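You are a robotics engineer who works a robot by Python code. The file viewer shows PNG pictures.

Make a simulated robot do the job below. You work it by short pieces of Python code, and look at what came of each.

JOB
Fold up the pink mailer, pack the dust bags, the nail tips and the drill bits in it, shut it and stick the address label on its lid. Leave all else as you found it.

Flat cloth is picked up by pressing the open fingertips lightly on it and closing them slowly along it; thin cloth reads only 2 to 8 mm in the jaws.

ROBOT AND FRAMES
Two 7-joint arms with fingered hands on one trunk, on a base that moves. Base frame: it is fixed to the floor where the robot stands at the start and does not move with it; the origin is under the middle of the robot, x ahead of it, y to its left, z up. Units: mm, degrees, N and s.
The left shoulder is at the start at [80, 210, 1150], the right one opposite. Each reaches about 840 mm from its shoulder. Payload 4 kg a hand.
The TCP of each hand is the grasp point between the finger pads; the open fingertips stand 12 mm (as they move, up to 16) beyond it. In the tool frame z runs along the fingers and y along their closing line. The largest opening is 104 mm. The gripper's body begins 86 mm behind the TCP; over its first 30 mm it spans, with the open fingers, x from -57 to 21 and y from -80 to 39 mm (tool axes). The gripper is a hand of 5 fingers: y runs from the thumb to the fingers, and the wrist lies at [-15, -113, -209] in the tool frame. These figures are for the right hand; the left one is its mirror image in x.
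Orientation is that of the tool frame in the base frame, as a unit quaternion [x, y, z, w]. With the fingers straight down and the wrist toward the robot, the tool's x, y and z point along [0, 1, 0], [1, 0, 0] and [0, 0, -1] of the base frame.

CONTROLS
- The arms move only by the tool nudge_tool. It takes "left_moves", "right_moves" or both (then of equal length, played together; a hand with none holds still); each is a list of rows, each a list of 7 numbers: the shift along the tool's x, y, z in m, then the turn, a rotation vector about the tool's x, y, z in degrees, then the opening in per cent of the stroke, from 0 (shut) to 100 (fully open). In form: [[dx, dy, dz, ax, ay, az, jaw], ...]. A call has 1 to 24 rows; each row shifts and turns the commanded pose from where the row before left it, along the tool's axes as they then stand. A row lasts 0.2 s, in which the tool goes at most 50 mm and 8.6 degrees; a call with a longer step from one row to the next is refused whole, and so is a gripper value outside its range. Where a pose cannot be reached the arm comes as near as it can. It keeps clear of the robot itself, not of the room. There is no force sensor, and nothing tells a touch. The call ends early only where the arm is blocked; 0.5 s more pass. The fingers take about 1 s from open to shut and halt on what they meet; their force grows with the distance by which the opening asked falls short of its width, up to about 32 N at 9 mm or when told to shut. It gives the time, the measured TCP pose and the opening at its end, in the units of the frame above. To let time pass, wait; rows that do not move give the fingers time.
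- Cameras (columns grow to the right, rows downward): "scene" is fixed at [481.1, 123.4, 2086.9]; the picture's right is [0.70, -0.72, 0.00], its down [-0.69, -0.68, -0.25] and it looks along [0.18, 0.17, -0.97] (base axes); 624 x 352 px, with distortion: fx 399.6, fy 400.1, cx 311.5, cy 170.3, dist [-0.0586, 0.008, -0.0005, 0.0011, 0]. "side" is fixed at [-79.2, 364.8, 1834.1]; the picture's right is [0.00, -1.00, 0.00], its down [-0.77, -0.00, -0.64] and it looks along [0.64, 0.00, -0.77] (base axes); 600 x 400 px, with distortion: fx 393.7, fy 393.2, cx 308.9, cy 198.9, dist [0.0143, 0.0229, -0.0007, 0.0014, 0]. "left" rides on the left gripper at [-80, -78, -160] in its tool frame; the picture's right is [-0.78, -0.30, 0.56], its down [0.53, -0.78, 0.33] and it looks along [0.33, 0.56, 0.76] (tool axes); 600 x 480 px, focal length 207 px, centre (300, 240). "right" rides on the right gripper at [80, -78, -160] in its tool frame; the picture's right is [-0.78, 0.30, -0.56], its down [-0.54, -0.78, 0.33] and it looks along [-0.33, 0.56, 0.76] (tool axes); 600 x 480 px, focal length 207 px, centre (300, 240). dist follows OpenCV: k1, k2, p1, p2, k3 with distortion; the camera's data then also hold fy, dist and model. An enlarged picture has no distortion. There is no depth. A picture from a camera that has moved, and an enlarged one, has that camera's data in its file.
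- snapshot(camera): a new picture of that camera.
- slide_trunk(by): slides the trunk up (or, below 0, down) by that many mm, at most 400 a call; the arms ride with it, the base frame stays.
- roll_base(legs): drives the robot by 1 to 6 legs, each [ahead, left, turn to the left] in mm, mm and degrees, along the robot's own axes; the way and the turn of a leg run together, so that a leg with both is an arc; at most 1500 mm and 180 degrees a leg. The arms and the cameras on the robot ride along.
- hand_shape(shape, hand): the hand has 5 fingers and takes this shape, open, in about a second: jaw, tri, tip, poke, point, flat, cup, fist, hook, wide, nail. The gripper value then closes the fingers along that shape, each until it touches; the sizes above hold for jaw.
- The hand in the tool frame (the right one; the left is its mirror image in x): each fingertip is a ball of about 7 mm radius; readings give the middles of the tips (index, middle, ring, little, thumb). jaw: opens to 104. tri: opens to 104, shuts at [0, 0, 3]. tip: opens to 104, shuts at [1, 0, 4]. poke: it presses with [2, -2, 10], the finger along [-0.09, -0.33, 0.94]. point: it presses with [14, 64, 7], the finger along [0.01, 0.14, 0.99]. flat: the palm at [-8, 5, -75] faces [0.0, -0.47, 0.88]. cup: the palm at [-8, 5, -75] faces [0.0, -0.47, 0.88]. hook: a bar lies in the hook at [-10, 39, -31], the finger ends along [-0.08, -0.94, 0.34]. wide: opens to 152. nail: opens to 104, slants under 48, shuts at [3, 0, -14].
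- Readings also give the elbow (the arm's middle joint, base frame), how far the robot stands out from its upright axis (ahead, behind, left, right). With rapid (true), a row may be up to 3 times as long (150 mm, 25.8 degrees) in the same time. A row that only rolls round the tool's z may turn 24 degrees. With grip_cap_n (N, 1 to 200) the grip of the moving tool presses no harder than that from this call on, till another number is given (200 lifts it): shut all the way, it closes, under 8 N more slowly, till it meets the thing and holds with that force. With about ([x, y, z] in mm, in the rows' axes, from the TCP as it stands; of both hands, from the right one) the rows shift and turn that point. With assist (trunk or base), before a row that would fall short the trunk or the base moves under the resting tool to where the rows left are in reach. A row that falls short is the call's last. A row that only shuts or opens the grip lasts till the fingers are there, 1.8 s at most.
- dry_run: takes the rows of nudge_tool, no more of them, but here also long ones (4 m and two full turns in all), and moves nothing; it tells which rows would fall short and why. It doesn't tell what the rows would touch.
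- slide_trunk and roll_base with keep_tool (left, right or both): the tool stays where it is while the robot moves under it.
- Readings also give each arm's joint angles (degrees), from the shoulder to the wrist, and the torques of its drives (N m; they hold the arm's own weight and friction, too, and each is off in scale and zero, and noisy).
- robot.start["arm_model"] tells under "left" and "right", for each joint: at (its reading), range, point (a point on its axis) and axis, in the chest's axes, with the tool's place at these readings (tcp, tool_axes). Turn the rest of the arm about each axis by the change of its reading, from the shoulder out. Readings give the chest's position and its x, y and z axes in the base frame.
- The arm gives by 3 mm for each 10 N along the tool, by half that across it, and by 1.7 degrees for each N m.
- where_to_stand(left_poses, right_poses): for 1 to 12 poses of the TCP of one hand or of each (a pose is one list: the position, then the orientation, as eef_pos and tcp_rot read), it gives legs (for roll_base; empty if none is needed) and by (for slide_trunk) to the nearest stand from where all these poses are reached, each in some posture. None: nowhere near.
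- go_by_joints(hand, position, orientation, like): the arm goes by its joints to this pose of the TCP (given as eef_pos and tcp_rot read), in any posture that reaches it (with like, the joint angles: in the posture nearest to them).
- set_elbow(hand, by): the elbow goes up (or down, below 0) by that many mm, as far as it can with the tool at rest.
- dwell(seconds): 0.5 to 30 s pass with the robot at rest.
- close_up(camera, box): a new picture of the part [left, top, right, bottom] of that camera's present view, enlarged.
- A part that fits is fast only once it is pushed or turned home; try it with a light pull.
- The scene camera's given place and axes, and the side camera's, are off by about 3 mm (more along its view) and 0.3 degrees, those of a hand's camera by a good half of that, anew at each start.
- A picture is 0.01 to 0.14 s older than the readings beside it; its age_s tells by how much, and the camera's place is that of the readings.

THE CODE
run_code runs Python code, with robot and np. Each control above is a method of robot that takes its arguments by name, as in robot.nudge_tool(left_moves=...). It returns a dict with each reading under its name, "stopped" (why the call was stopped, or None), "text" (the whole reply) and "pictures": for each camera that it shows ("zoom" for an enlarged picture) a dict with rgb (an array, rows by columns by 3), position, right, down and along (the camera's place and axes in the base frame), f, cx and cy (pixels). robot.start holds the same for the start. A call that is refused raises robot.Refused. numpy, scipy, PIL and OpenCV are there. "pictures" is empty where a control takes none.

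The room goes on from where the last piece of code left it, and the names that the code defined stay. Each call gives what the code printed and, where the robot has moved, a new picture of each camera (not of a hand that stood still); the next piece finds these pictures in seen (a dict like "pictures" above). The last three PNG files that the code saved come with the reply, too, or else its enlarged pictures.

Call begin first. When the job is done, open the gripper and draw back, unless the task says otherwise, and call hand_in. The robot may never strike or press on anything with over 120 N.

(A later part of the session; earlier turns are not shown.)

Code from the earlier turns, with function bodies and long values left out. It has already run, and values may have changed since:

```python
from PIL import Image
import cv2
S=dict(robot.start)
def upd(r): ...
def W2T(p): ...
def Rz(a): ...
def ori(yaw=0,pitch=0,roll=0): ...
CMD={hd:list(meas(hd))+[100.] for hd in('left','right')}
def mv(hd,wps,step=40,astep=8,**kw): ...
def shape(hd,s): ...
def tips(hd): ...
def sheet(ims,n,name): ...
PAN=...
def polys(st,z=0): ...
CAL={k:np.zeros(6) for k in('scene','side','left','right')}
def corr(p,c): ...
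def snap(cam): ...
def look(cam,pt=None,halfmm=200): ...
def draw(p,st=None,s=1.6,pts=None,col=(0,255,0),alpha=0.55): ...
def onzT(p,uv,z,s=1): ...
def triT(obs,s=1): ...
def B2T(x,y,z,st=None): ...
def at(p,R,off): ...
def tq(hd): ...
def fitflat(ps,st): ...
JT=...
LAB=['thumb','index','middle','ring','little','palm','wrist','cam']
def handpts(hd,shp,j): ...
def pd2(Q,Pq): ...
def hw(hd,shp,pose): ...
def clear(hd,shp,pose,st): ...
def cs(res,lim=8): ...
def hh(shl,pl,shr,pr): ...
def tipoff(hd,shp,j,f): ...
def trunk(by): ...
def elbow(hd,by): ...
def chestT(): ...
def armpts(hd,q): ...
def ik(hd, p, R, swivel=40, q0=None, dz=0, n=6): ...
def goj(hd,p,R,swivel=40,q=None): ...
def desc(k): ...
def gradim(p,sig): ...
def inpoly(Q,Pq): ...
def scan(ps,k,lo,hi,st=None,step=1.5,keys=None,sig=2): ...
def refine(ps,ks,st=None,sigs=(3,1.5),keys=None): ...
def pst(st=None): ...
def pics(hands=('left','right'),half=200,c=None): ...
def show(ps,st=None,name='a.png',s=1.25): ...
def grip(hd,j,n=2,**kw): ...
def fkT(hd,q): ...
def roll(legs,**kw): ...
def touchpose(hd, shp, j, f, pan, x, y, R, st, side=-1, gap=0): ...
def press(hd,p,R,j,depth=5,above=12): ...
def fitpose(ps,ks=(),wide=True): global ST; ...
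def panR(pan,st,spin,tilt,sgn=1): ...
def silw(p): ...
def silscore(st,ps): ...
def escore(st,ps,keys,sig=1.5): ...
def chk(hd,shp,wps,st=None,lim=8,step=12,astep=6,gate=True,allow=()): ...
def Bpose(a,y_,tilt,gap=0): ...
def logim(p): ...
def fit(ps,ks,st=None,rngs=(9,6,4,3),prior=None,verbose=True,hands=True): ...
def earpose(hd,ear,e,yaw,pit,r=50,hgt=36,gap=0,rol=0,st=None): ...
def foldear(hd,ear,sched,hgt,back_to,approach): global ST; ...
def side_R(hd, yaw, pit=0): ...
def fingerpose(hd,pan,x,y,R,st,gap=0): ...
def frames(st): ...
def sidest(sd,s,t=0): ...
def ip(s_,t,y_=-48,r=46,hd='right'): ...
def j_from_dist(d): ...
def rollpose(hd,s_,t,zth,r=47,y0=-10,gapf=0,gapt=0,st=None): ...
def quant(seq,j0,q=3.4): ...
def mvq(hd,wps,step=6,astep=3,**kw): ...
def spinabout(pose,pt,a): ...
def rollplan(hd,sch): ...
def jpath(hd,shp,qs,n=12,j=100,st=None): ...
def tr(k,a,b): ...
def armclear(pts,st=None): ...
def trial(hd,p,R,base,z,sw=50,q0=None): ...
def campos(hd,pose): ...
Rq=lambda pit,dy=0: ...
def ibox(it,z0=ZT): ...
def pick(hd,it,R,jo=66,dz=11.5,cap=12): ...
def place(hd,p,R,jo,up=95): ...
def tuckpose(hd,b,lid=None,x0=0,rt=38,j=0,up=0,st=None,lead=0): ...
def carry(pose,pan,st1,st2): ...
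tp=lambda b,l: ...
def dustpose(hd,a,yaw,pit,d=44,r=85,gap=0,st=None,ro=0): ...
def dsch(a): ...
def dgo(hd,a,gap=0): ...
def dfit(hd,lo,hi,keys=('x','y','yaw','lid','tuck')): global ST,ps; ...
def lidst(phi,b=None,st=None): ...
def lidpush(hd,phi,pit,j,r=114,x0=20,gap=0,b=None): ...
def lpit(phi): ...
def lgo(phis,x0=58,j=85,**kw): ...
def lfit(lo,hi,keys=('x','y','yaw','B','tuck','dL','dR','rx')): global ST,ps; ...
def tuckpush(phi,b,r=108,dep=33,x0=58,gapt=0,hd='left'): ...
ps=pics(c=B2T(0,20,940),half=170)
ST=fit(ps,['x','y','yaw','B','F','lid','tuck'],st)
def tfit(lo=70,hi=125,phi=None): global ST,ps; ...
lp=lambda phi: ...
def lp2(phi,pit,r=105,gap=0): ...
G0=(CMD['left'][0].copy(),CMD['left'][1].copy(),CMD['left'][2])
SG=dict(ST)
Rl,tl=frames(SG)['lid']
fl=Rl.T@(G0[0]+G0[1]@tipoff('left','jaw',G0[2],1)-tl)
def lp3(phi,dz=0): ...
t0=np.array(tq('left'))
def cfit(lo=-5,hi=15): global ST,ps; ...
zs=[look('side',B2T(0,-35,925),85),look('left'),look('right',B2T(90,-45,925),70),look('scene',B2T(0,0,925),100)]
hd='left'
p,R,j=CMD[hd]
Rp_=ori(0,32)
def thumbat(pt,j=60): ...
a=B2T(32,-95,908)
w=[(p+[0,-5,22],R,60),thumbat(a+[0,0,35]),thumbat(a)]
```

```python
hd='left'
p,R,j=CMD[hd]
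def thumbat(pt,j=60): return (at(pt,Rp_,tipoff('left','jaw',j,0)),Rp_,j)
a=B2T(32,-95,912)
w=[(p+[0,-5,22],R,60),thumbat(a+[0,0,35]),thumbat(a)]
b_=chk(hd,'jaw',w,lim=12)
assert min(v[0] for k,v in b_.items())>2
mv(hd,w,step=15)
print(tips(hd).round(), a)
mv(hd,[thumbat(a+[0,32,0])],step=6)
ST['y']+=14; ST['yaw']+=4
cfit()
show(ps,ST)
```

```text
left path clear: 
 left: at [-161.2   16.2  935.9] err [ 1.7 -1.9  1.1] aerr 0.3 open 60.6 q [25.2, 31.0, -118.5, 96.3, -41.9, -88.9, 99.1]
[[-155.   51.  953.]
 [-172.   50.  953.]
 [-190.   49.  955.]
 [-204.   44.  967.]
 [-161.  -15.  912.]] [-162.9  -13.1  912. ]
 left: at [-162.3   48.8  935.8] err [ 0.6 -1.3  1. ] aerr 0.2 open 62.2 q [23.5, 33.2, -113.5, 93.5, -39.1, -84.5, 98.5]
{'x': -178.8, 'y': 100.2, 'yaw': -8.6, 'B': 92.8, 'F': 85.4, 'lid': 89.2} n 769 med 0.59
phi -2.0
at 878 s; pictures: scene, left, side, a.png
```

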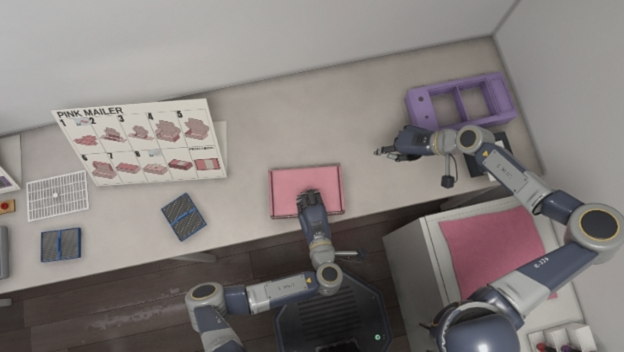

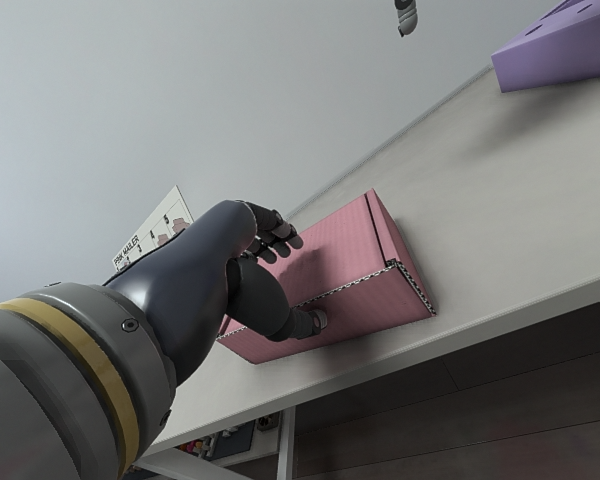

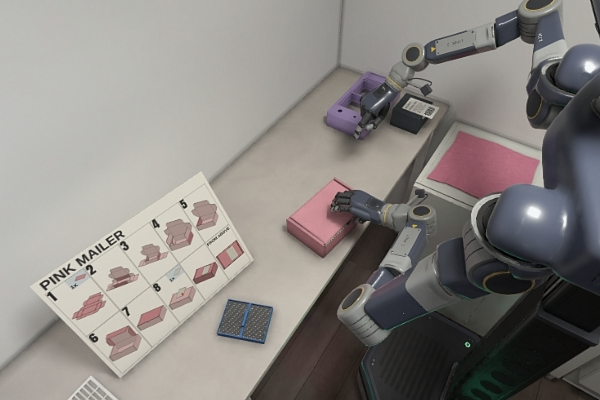

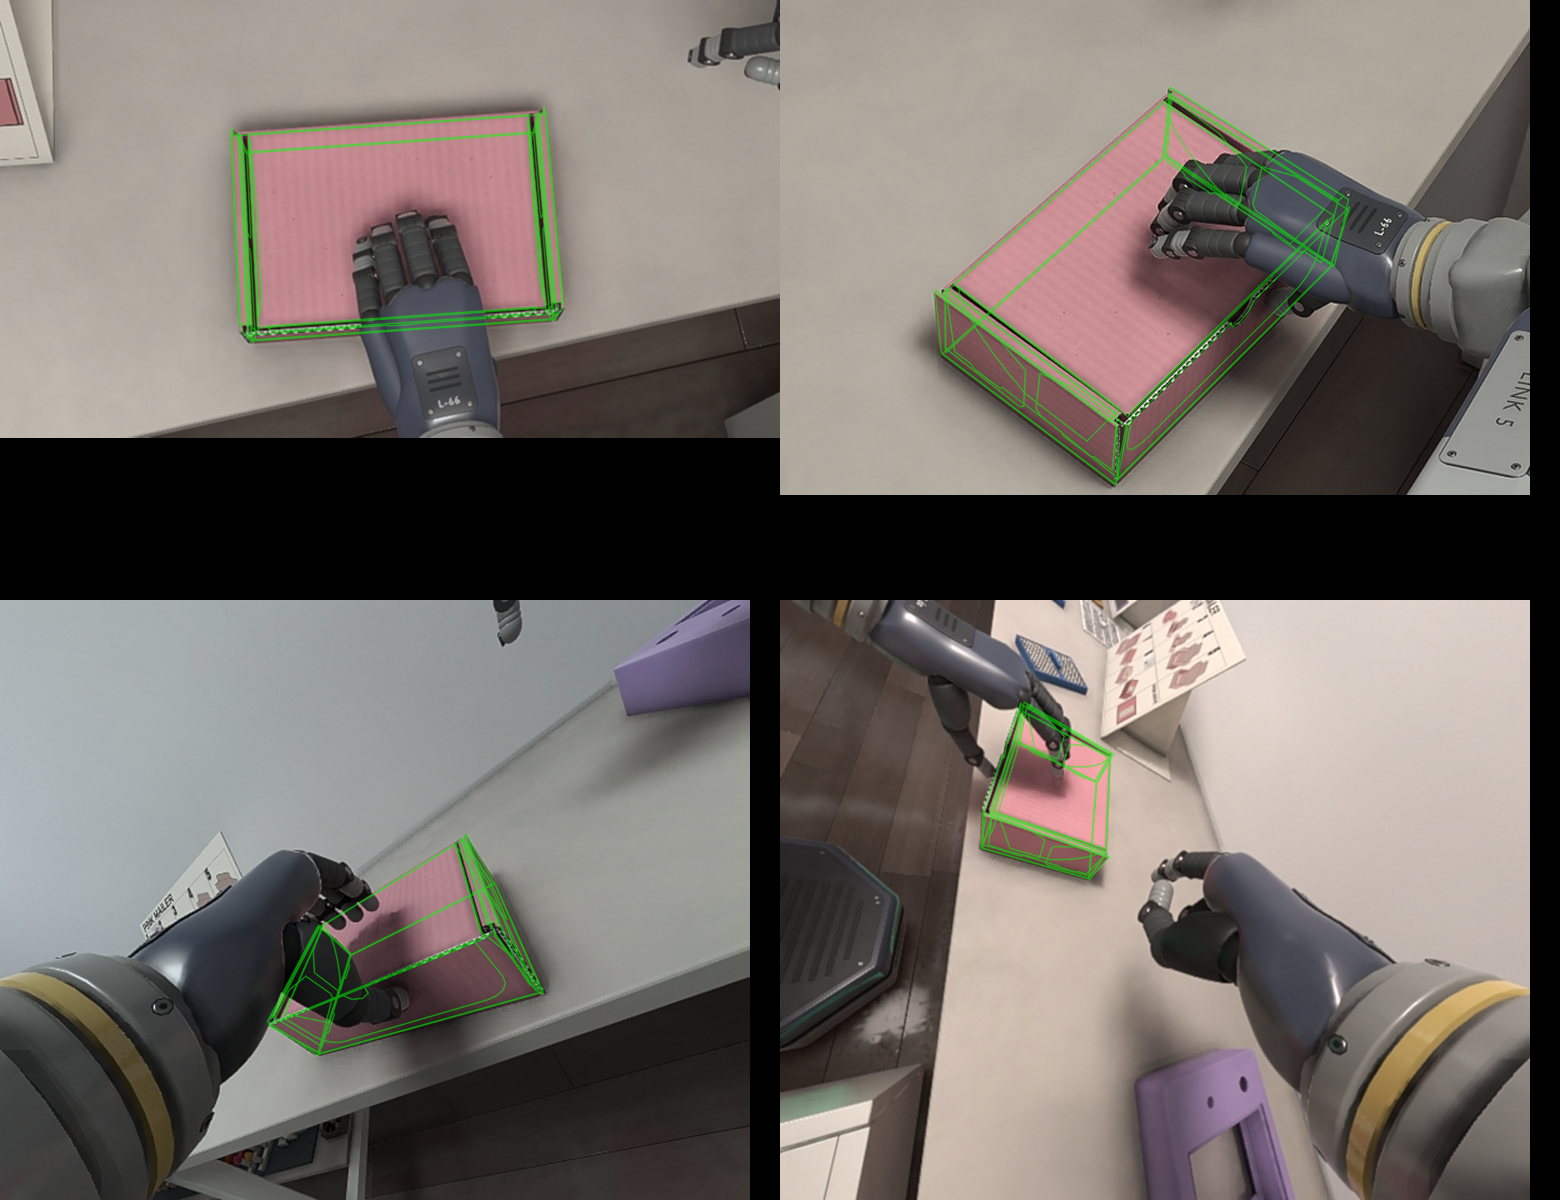

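```python
hd='left'
a=B2T(68,-92,912)
mv(hd,[thumbat(B2T(30,-95,912)),thumbat(a)],step=12)
mv(hd,[thumbat(a+[0,34,0])],step=6)
p,R,j=CMD[hd]
mv(hd,[(p+[0,-14,0],R,j),(p+[0,-20,50],R,j),([-330,30,1030],ori(-40,15),j)],step=25)
ST['y']+=14; ST['yaw']+=8
cfit(); show(ps,ST,'b.png')
mv('right',[([130,60,1060],ori(20,10),100)],step=30)
c=np.array([400,60,945.])
LZ=[look('scene',c,90),look('side',c,110),look('left',c,100),look('right',c,100)]
sheet([draw(p,None,1.25) for p in LZ],2,'a.png')
```

```text
left: at [-124.7   29.5  934.3] err [ 0.6 -0.8 -0.5] aerr 0.2 open 61.7 q [11.7, 28.4, -103.8, 89.6, -41.7, -87.4, 96.6]
 left: at [-124.9   62.1  934.9] err [ 0.4 -2.2  0.1] aerr 0.2 open 61.8 q [10.5, 31.5, -100.2, 86.7, -38.5, -83.3, 96.4]
 left: at [-329.8   29.1 1030.8] err [ 0.2 -0.9  0.8] aerr 0.2 open 61.9 q [66.7, 93.1, -126.9, 120.7, 5.9, -15.3, 76.4]
{'x': -181.4, 'y': 116.0, 'yaw': -4.3, 'B': 91.7, 'F': 84.9, 'lid': 90.7} n 889 med 0.64
phi -2.5
 right: at [ 130.9   60.6 1059.8] err [ 0.9  0.6 -0.2] aerr 0.2 open 0.0 q [73.3, 21.8, -43.7, 113.1, -133.2, 88.3, 149.7]
at 889 s; pictures: scene, right, left, side, b.png, a.png
```

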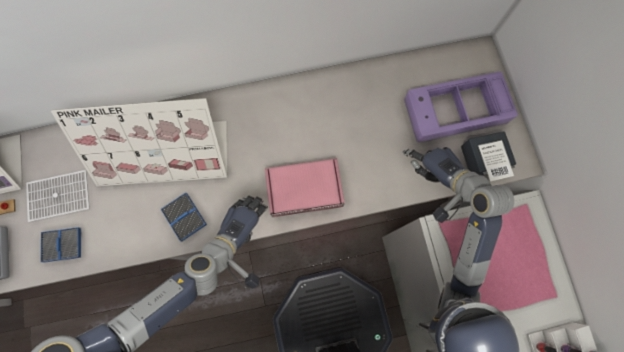

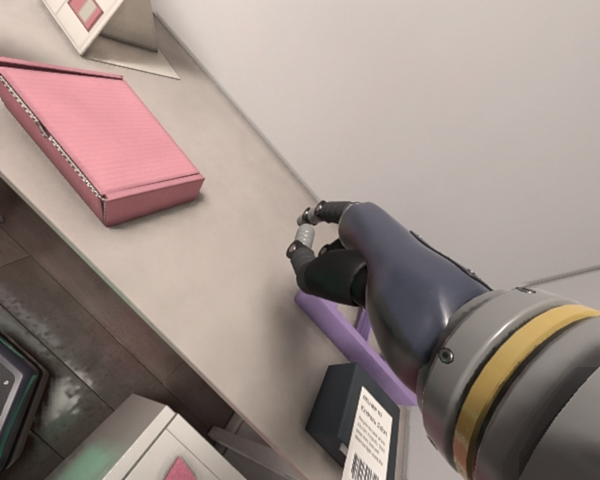

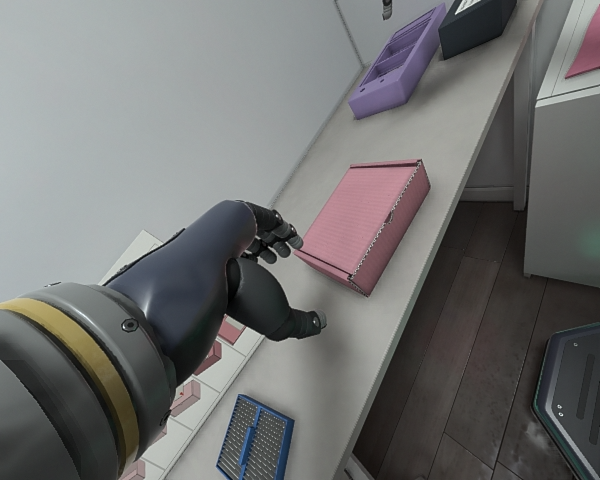

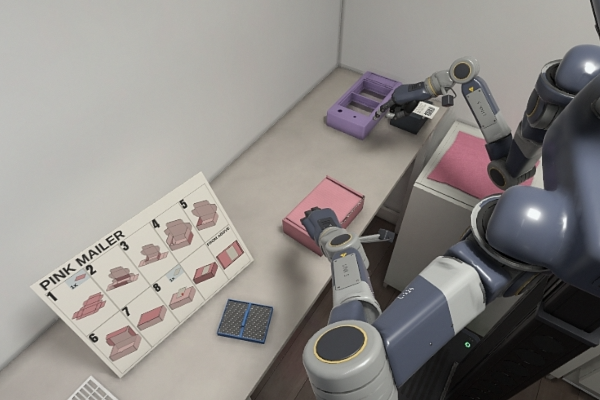

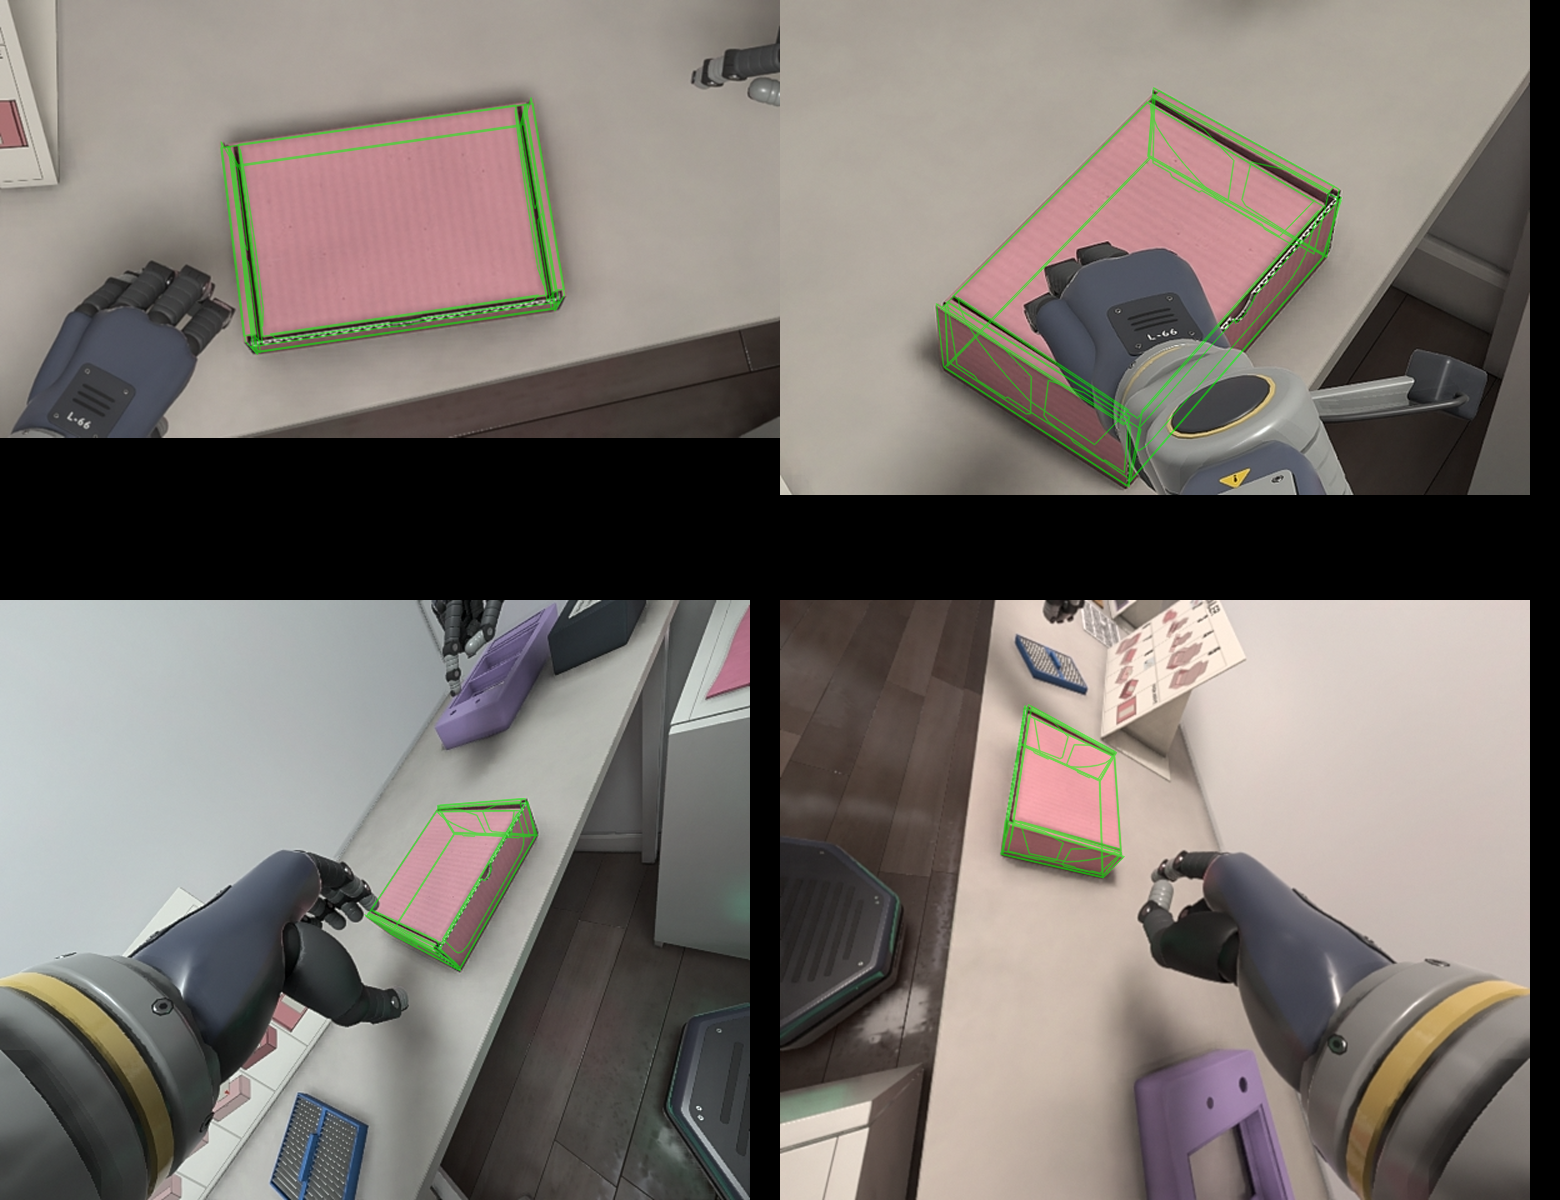

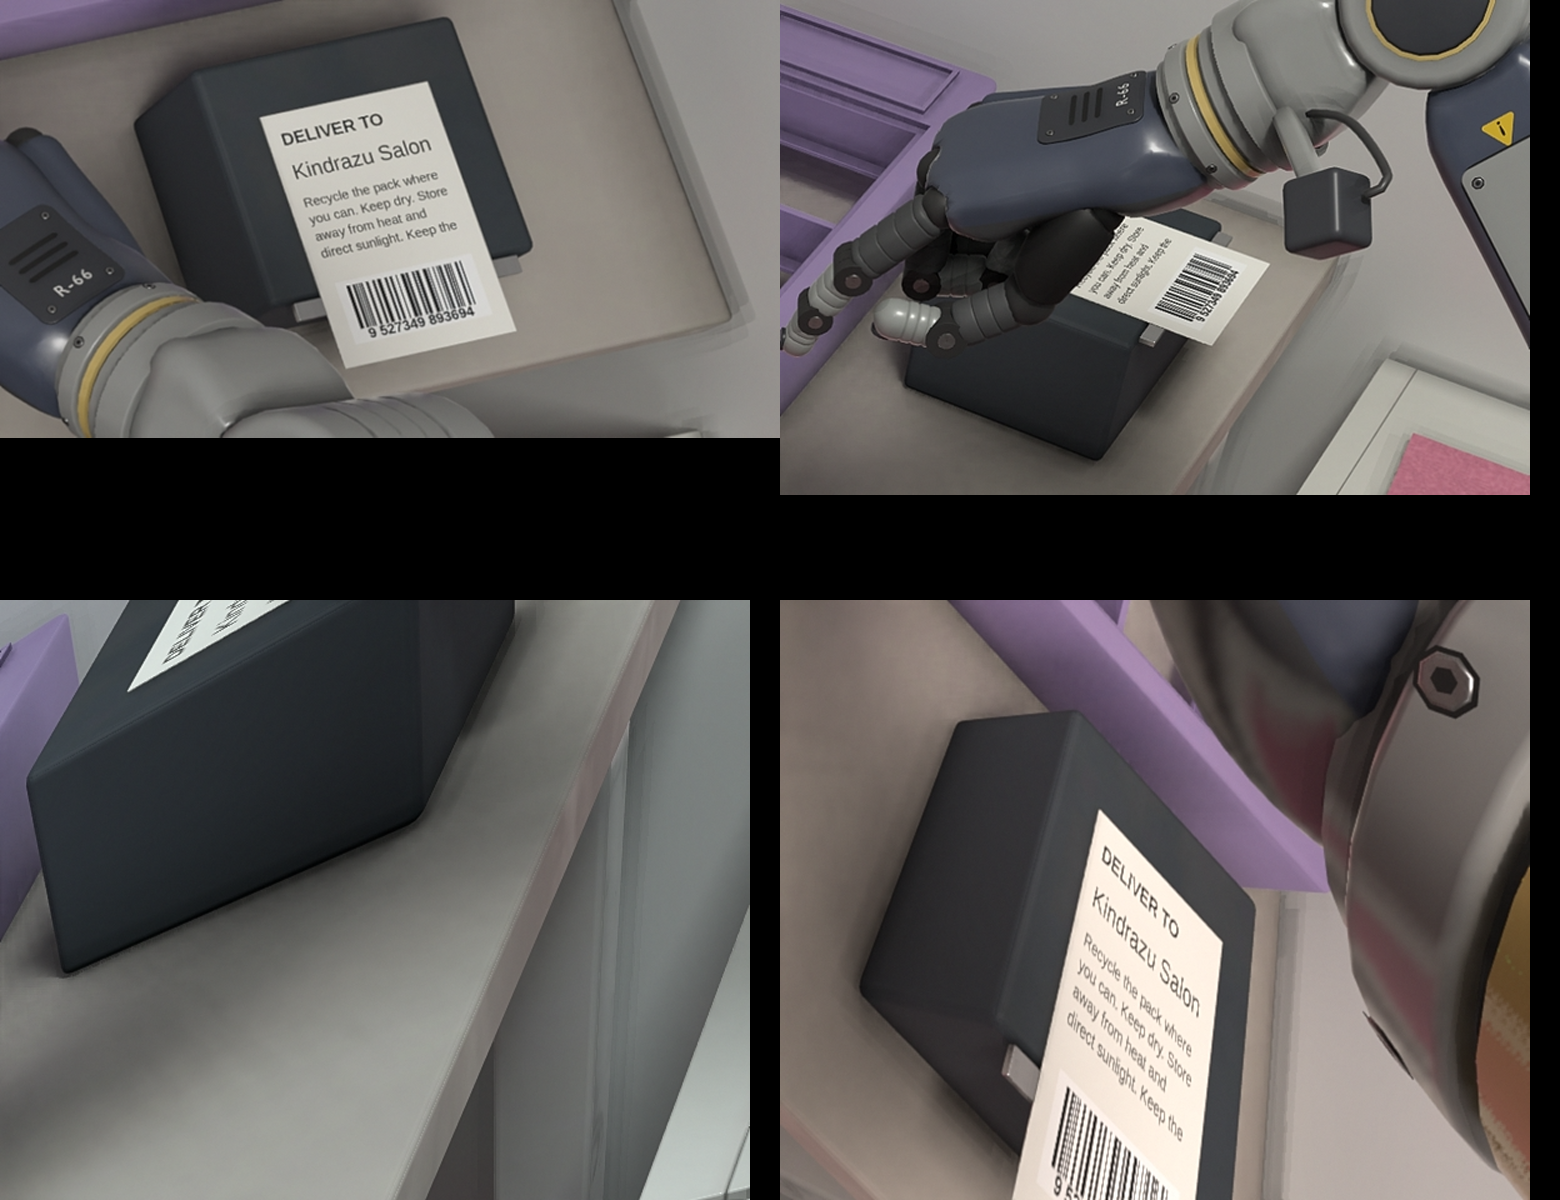

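```python
LZ=[look('scene',[400,60,945],100),look('side',[400,60,945],100),look('left',[400,60,945],130),look('right',[400,60,945],110)]
show(LZ,None,'a.png')
for p in LZ: print(p['rgb'].shape, W2T(p['position']), p['f'])
Image.fromarray(draw(snap('scene'),None,2)).save('b.png')
```

```text
(350, 624, 3) [-210.8 -132.3 2084.5] 2004.6
(396, 600, 3) [-809.  -237.1 1832.3] 2325.4
(480, 600, 3) [-342.1 -113.7 1163.2] 787.3
(480, 600, 3) [  91.9  -64.1 1206. ] 626.2
at 889 s; pictures: a.png, b.png
```

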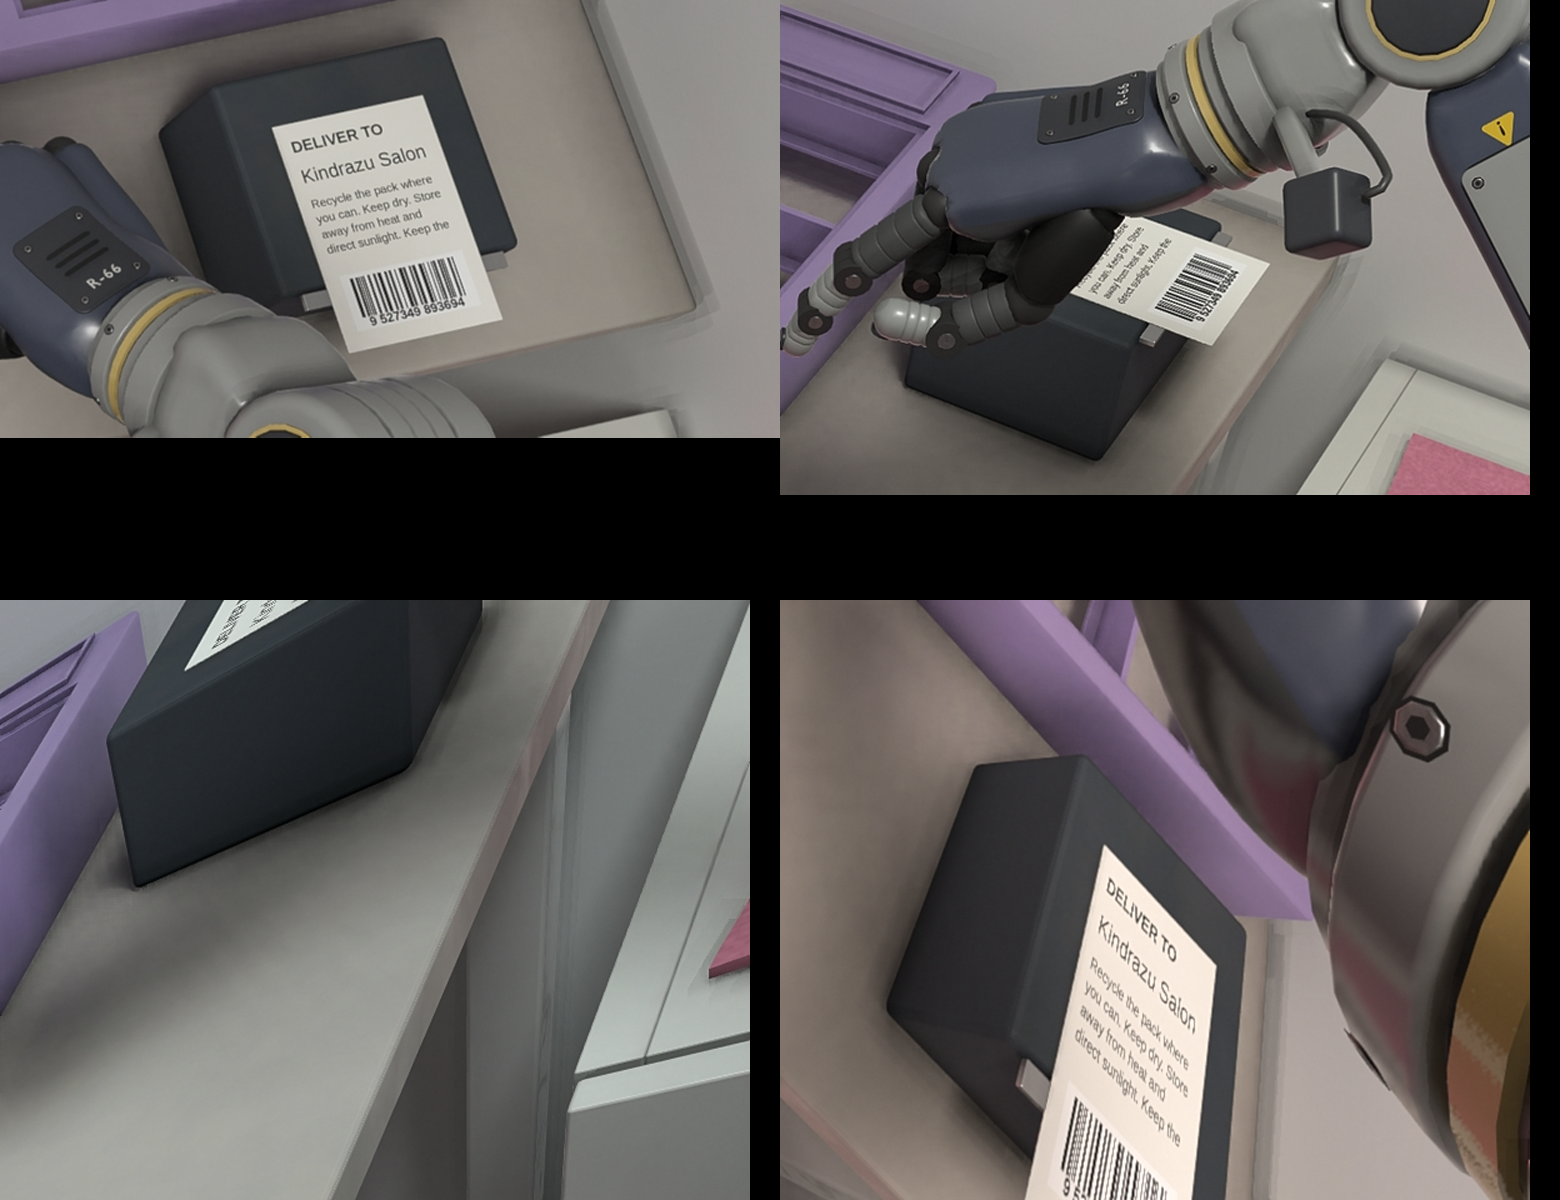

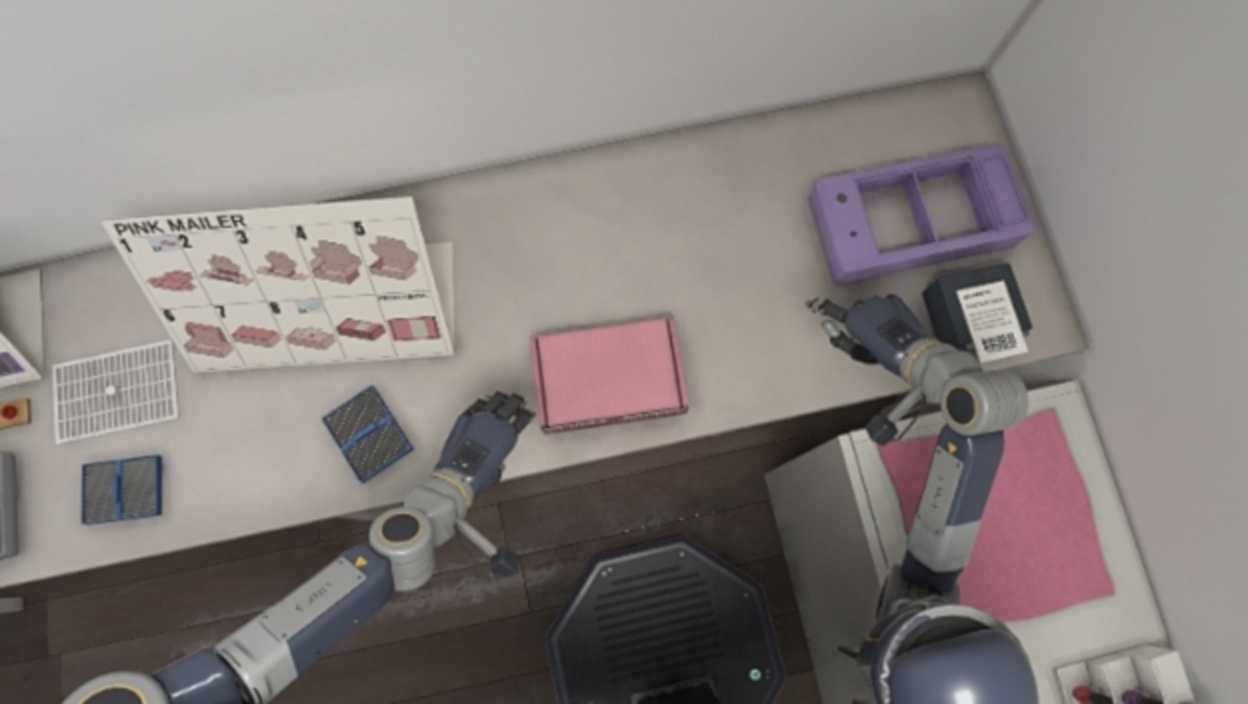

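```python
o=[(0,0),(780,0),(0,600),(780,600)]
def T_(obs,Z=None):
    Z=Z or LZ
    X,e=triT([(Z[i],(u-o[i][0],v-o[i][1])) for i,u,v in obs],1.25); print(X.round(1),np.round(e,1)); return X
FL=T_([(0,273,127),(2,185,670),(3,1104,846)])
FR=T_([(0,423,96),(3,1217,966)])
NL=T_([(0,350,352),(1,1215,345)])
NR=T_([(0,502,319),(1,1269,261)])
print(np.linalg.norm(FL-FR),np.linalg.norm(NL-NR),np.linalg.norm(FL-NL),np.linalg.norm(FR-NR))
print('disp far-left top'); T_([(0,214,87),(2,108,740),(3,1086,756)])
print('disp far-left bottom'); T_([(0,160,131),(2,135,888),(3,974,768),(1,906,383)])
print('disp far-right top'); T_([(0,442,38),(3,1246,930)])
print('disp near-left bottom'); T_([(1,1100,460),(2,411,770),(3,887,1008)])
print('disp near-left top'); T_([(1,1132,336),(3,1010,1037)])
print('bar near-left'); T_([(0,305,311),(1,1153,345),(3,1018,1083)])
for z in (940,945,950): print(z,[onzT(LZ[0],uv,z,1.25).round(1) for uv in [(273,127),(423,96),(502,319),(350,352)]])
```

```text
[362.5 117.9 936. ] [0.4 1.8 1.5]
[434.5 116.6 941. ] [0.5 0.5]
[362.7   4.1 935. ] [0.8 0.8]
[436.3   4.5 937.1] [0.4 0.4]
72.15712836734825 73.62571419007092 113.8484197294525 112.16629900148935
disp far-left top
[343.1 144.8 932.6] [0.5 2.  2.4]
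disp far-left bottom
[342.7 144.6 861.4] [0.5 1.1 0.5 0.2]
disp far-right top
[454.8 143.2 938.2] [0.5 0.5]
disp near-left bottom
[345.3  38.1 858.9] [0.3 2.4 2.6]
disp near-left top
[330.   34.7 947.9] [0.7 0.7]
bar near-left
[348.7  29.1 934.5] [0.6 1.1 1.6]
940 [array([360.2, 117.3, 940. ]), array([435.4, 116.4, 940. ]), array([434.7,   3.8, 940. ]), array([360.1,   4.3, 940. ])]
945 [array([357.7, 116.2, 945. ]), array([432.5, 115.3, 945. ]), array([431.9,   3.2, 945. ]), array([357.6,   3.7, 945. ])]
950 [array([355.2, 115.1, 950. ]), array([429.7, 114.2, 950. ]), array([429.1,   2.6, 950. ]), array([355.1,   3.1, 950. ])]
at 889 s; pictures: none, as the robot has not moved
```

```python
p=corr(robot.close_up(camera='scene',box=[130,135,234,193])['pictures']['zoom'],CAL['scene'])
p2=look('side',[-480,250,930],80)
sheet([draw(p,None,2),draw(p2,None,2)],1,'a.png')
print([ (j['range']) for j in robot.start['arm_model']['right']['joints']] if 'joints' in robot.start['arm_model']['right'] else robot.start['arm_model']['right'])
```

```text
{'at': [-26.28, 53.41, 11.1, 100.62, -20.88, -115.1, 1.26], 'range': [[-107.0, 107.0], [-66.0, 124.0], [-147.0, 147.0], [2.0, 147.0], [-164.0, 164.0], [-115.0, 115.0], [-172.0, 172.0]], 'point': [[76.8, -211.3, 70.1], [77.0, -211.2, 0.1], [141.9, -179.2, -53.4], [281.3, -106.1, -193.9], [309.4, -111.6, -100.1], [404.1, -107.8, 80.6], [446.5, -107.7, 24.8]], 'axis': [[0.0026, 0.0011, -1.0], [0.4428, -0.8966, 0.0002], [0.7215, 0.3562, -0.5938], [0.3321, -0.9305, -0.1546], [0.4642, 0.0185, 0.8855], [0.0177, -0.9998, 0.0116], [0.6049, 0.0014, -0.7963]], 'slides': [False, False, False, False, False, False, False], 'tcp': [518.4, -92.5, -128.2], 'tool_axes': [[-0.0002, 1.0, 0.0016], [1.0, 0.0002, 0.0039], [0.0039, 0.0016, -1.0]]}
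at 889 s; pictures: a.png
```

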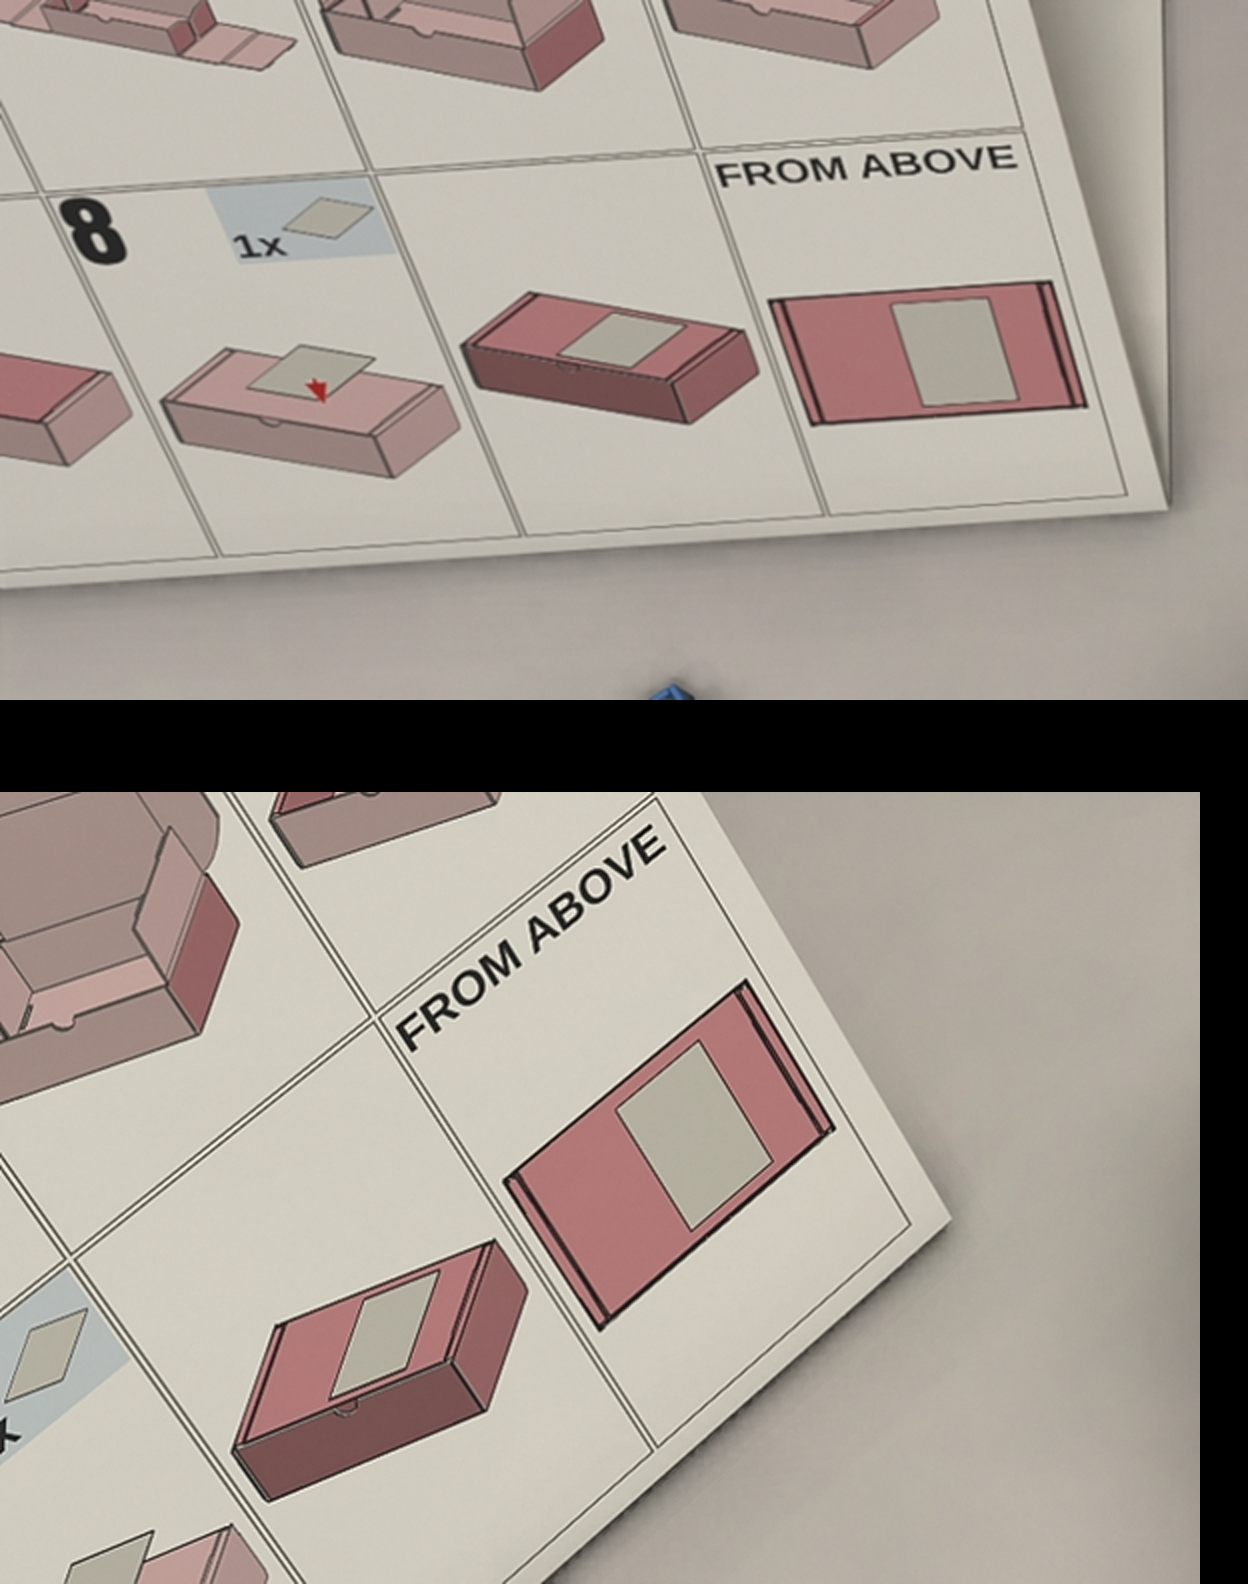

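```python
print({k:np.round(v[[0,1,2,3]] if len(v)>=4 else v,1).tolist() for k,v in polys(ST).items() if k in('bot','lid','base')}, list(PAN))
H=cv2.getPerspectiveTransform(np.float32([(503,1180),(746,980),(835,1130),(600,1331)]),np.float32([(-108,69),(108,69),(108,-69),(-108,-69)]))
print(cv2.perspectiveTransform(np.float32([[(615,1110),(699,1040),(773,1161),(692,1231),(512,1174),(740,985)]]),H))
H=cv2.getPerspectiveTransform(np.float32([(768,300),(1051,281),(1087,407),(812,426)]),np.float32([(-108,69),(108,69),(108,-69),(-108,-69)]))
print(cv2.perspectiveTransform(np.float32([[(891,305),(989,298),(1019,400),(923,407)]]),H))
G=np.array([399.,14,936])
for name,R in [('thumb below 75',ori(0,75)),('tb 75 yaw-20',ori(-20,75)),('tb 80 yaw-25',ori(-25,80)),('palm up',ori(0,90)@Rz(180)),('palm up yaw-20',ori(-20,90)@Rz(180))]:
    print(name, 'wrist',(G+R@[-15,-113,-209]).round())
    for z,sw in [(1326,30),(1326,70),(1200,50)]:
        q=trial('right',G,R,(-181,-388),z,sw)
    print('  ',cs(clear('right','jaw',[G,R,30],ST),60))
```

```text
{'base': [[-294.0, 55.2, 862.7], [-79.1, 39.2, 862.7], [-68.9, 176.8, 862.7], [-283.8, 192.8, 862.7]], 'lid': [[-273.6, 190.1, 925.7], [-79.3, 175.6, 925.7], [-89.3, 41.7, 919.8], [-283.5, 56.2, 919.8]]} ['base', 'F', 'B', 'lid', 'tuck', 'eFR', 'eBR', 'sR', 'pR', 'iR', 'dR', 'eFL', 'eBL', 'sL', 'pL', 'iL', 'dL']
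[[[ -18.3   55.8]
  [  57.3   56.2]
  [  57.8  -55.4]
  [ -17.3  -56. ]
  [-100.8   68.2]
  [ 102.5   69. ]]]
[[[-17.5  55.1]
  [ 57.6  55.6]
  [ 57.1 -56.1]
  [-18.2 -56.5]]]
thumb below 75 wrist [ 414. -217.  881.]
(-181, -388) 1326 q [ 81.  38. -33.   9. -35.  94.  43.] e 0.0 sw 30 elb [ 200. -290. 1079.] cab:29(arm)
(-181, -388) 1326 q [ 83.  40. -75.   9.   4.  94.  40.] e 0.0 sw 70 elb [ 220. -304. 1094.] cab:29(arm)
(-181, -388) 1200 q [-66. -38. 103.  57. -16.  66.  57.] e 0.0 sw 50 elb [ 187. -398.  960.] cab:29(arm)
   disp:5(index) cab:29(wrist) table:42(thumb)
tb 75 yaw-20 wrist [ 334. -208.  881.]
(-181, -388) 1326 q [102.  21. -57.  41. -18.  69.  34.] e 0.0 sw 30 elb [ 119. -344. 1041.] cab:29(arm)
(-181, -388) 1326 q [103.  21. -59.  41. -16.  69.  33.] e 0.2 sw 32 elb [ 122. -347. 1042.] cab:28(arm)
(-181, -388) 1200 q [-49. -33.  83.  75.   4.  45.  32.] e 0.0 sw 50 elb [ 144. -431.  950.] cab:29(arm)
   disp:4(index) cab:29(wrist) table:42(thumb)
tb 80 yaw-25 wrist [ 317. -197.  861.]
(-181, -388) 1326 q [ 96.  20. -55.  36.  -8.  74.  25.] e 0.0 sw 30 elb [ 119. -334. 1040.] cab:9(arm)
(-181, -388) 1326 q [103.  32. -99.  36.  33.  76.  13.] e 0.0 sw 70 elb [ 182. -362. 1072.] cab:9(arm)
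(-181, -388) 1200 q [103.   7. -39.  73. -40.  54.  50.] e 0.0 sw 7 elb [  48. -325.  900.] cab:9(arm)
   disp:6(index) cab:9(wrist) table:39(thumb)
palm up wrist [ 384. -195. 1049.]
(-181, -388) 1326 q [ -65.  -30.  111.   71. -103.   57.  -70.] e 0.0 sw 35 elb [ 152. -386. 1063.] 
(-181, -388) 1326 q [-61. -50.  80.  71. -74.  37. -71.] e 0.0 sw 70 elb [ 225. -435. 1136.] 
(-181, -388) 1200 q [ 103.   29.  -42.   89. -117.   78.  -54.] e 0.0 sw 20 elb [ 156. -350.  930.] 
   disp:5(index) table:22(middle)
palm up yaw-20 wrist [ 313. -177. 1049.]
(-181, -388) 1326 q [ 103.    8.  -42.   84. -134.   53.  -54.] e 0.0 sw 7 elb [  54. -328. 1027.] 
(-181, -388) 1326 q [ -61.  -57.   63.   84.   45.  -11. -168.] e 0.0 sw 83 elb [ 247. -445. 1170.] 
(-181, -388) 1200 q [ 103.   18.  -45.  102. -138.   69.  -33.] e 0.0 sw 14 elb [ 102. -339.  910.] cab:55(arm)
   disp:-0(ring) table:20(middle)
at 889 s; pictures: none, as the robot has not moved
```

```python
print(JT)
sc=snap('scene'); print('organizer',[onzT(sc,uv,850,2).round() for uv in[(1056,670),(1175,650)]])
RG=ori(-12,75)
for base in [(-181,-388),(-181,-450)]:
  for z in (1280,1230):
    for sw in (25,50):
        q=trial('right',G,RG,base,z,sw,q0=[90,20,-50,50,-20,70,35])
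print('place')
Pp=B2T(20,-44,960); RP=ori(-16,68)
for base in [(-181,-388),(-330,-420),(-420,-420)]:
  for z in (1280,1230):
        q=trial('right',Pp,RP,base,z,40,q0=[60,20,-50,80,-20,70,35])
```

```text
{100: [(-40.5, -54), (-52, -22), (-59, 2), (46.5, -39), (55, -15), (58.5, 2.5), (65, -43.5), (67, -15), (59, 4), (59.5, 0), (57, -19)], 50: [(-40.5, -54), (-40.5, -20), (-33.5, 3), (45, -39), (42, -13.5), (33, 3.7), (56.5, -38), (49, -10), (33, 3), (33, 0), (34.5, -12.5)], 15: [(-32, -54), (-23.5, -19), (-14.5, 3.9), (33.5, -37), (25, -12), (15, 4.4), (45, -33.5), (31, -8), (15, 3.5), (15, 0), (17.3, -11.7)], 0: [(-26, -53), (-15, -20), (-7, 3), (25, -38), (17, -13), (7, 4), (38, -34), (24, -8), (7, 4), (8, 0), (10, -12)]}
organizer [array([ 367., -453.,  850.]), array([ 554., -471.,  850.])]
(-181, -388) 1280 q [103.  21. -48.  49. -34.  69.  49.] e 0.0 sw 24 elb [ 119. -344.  995.] cab:29(arm)
(-181, -388) 1280 q [-67. -31.  98.  49.  -6.  66.  38.] e 0.0 sw 50 elb [ 160. -385. 1020.] cab:29(arm)
(-181, -388) 1230 q [-66. -21. 121.  62. -35.  62.  56.] e 0.0 sw 25 elb [ 111. -362.  945.] cab:29(arm)
(-181, -388) 1230 q [-58. -33.  92.  62.  -6.  57.  42.] e 0.0 sw 50 elb [ 158. -410.  978.] cab:29(arm)
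(-181, -450) 1280 q [ 87.  25. -43.  43. -26.  65.  42.] e 0.0 sw 25 elb [ 143. -378. 1002.] cab:29(arm)
(-181, -450) 1280 q [ 97.  33. -75.  43.   2.  63.  32.] e 0.0 sw 50 elb [ 184. -407. 1025.] cab:29(arm)
(-181, -450) 1230 q [ 96.  24. -51.  57. -28.  56.  49.] e 0.0 sw 25 elb [ 136. -397.  950.] cab:29(arm)
(-181, -450) 1230 q [103.  29. -68.  57. -13.  54.  43.] e 0.0 sw 38 elb [ 160. -418.  963.] cab:28(arm)
place
(-181, -388) 1280 q [  12.   25. -102.   76.  -76. -103.  105.] e 0.0 sw 40 elb [  74. -186. 1009.] 
(-181, -388) 1230 q [  15.   27. -103.   86.  -76. -103.   96.] e 0.0 sw 40 elb [  83. -177.  965.] 
(-330, -420) 1280 q [-99. -25.  43.  88.  86.  76. -65.] e 0.1 sw 35 elb [  19. -331. 1013.] 
(-330, -420) 1230 q [  75.   30. -134.   99.  -87.  -78.  106.] e 0.0 sw 40 elb [  41. -312.  977.] 
(-420, -420) 1280 q [-72. -29.  37.  91.  75.  59. -53.] e 0.0 sw 40 elb [ -60. -401. 1026.] 
(-420, -420) 1230 q [-71. -32.  39. 102.  81.  56. -62.] e 0.0 sw 40 elb [ -49. -406.  984.]
at 889 s; pictures: none, as the robot has not moved
```

```python
mv('right',[([150,20,1120],None,None)]); shape('right','jaw')
mv('left',[([-380,40,1080],None,None)])
roll([[-60,0,0]])
trunk(int(1280-chestT()[0][2]))
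P1=np.array([385,-70,1040.])
q1,e,sw=ik('right',P1,RG,35,q0=[90,25,-55,50,-15,65,38],n=1); print(q1.round(),e,sw,S['right_joint angles'])
jpath('right','jaw',[q1])
for b in [(-400,-450),(-450,-420),(-450,-380)]:
    c,C=chestT(); b0=W2T([*S['robot x, y, heading'][:2],0]); d=np.array([b[0]-b0[0],b[1]-b0[1],0])
    for sw in (15,30):
        q,e,s=ik('right',Pp-d,RP,sw,q0=q1,n=1); print(b,q.round(),round(e,1),round(s))
```

```text
right: at [ 150.5   18.3 1118.8] err [ 0.5 -1.7 -1.2] aerr 0.2 open 0.0 q [76.5, 29.5, -37.1, 119.6, -123.1, 99.8, 155.1]
right jaw [[6.0, 57.7, 3.6], [-11.3, 50.5, 4.6], [-27.8, 50.7, 1.7], [-44.1, 47.7, -13.4], [1.2, -56.3, 2.8]]
 left: at [-380.7   37.7 1080.6] err [-0.7 -2.3  0.6] aerr 0.2 open 61.9 q [84.8, 84.0, -106.1, 119.9, 82.3, -27.3, -7.2]
base [-181.1 -447.2    0. ] 0.5
 left: at [-379.4  -21.7 1029.2] err [ 1.3  1.9 -0.5] aerr 0.2 open 61.9 q [84.6, 83.7, -106.3, 119.8, 81.7, -27.3, -6.8]
 right: at [ 150.3  -42.3 1069.1] err [0.3 2.3 0.6] aerr 0.1 open 96.5 q [76.4, 29.5, -36.9, 119.6, -123.1, 100.0, 155.1]
[103.  10. -30.  78. -59.  65.  75.] 0.018051461613498042 6.627845981782958 [76.4, 29.5, -36.9, 119.6, -123.1, 100.0, 155.1]
   [ 181.  -21. 1064.] [[133.0, -370.0, 999.0], [294.0, -195.0, 1182.0]]
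   [ 261.  -17. 1070.] [[99.0, -383.0, 989.0], [344.0, -240.0, 1089.0]]
   [ 385.  -70. 1040.] [[63.0, -386.0, 983.0], [352.0, -300.0, 985.0]]
clear 
(-400, -450) [-36. -13.  22.  87.  51.  43. -46.] 0.0 10
(-400, -450) [-46. -15.  28.  87.  55.  44. -48.] 0.0 13
(-450, -420) [-25. -20.  21.  91.  39.  38. -32.] 0.0 15
(-450, -420) [-50. -25.  33.  91.  57.  46. -42.] 0.0 30
(-450, -380) [-16. -27.  13.  95.  34.  40. -27.] 0.0 15
(-450, -380) [-38. -30.  22.  95.  53.  48. -39.] 0.0 30
at 896 s; pictures: scene, right, left, side
```

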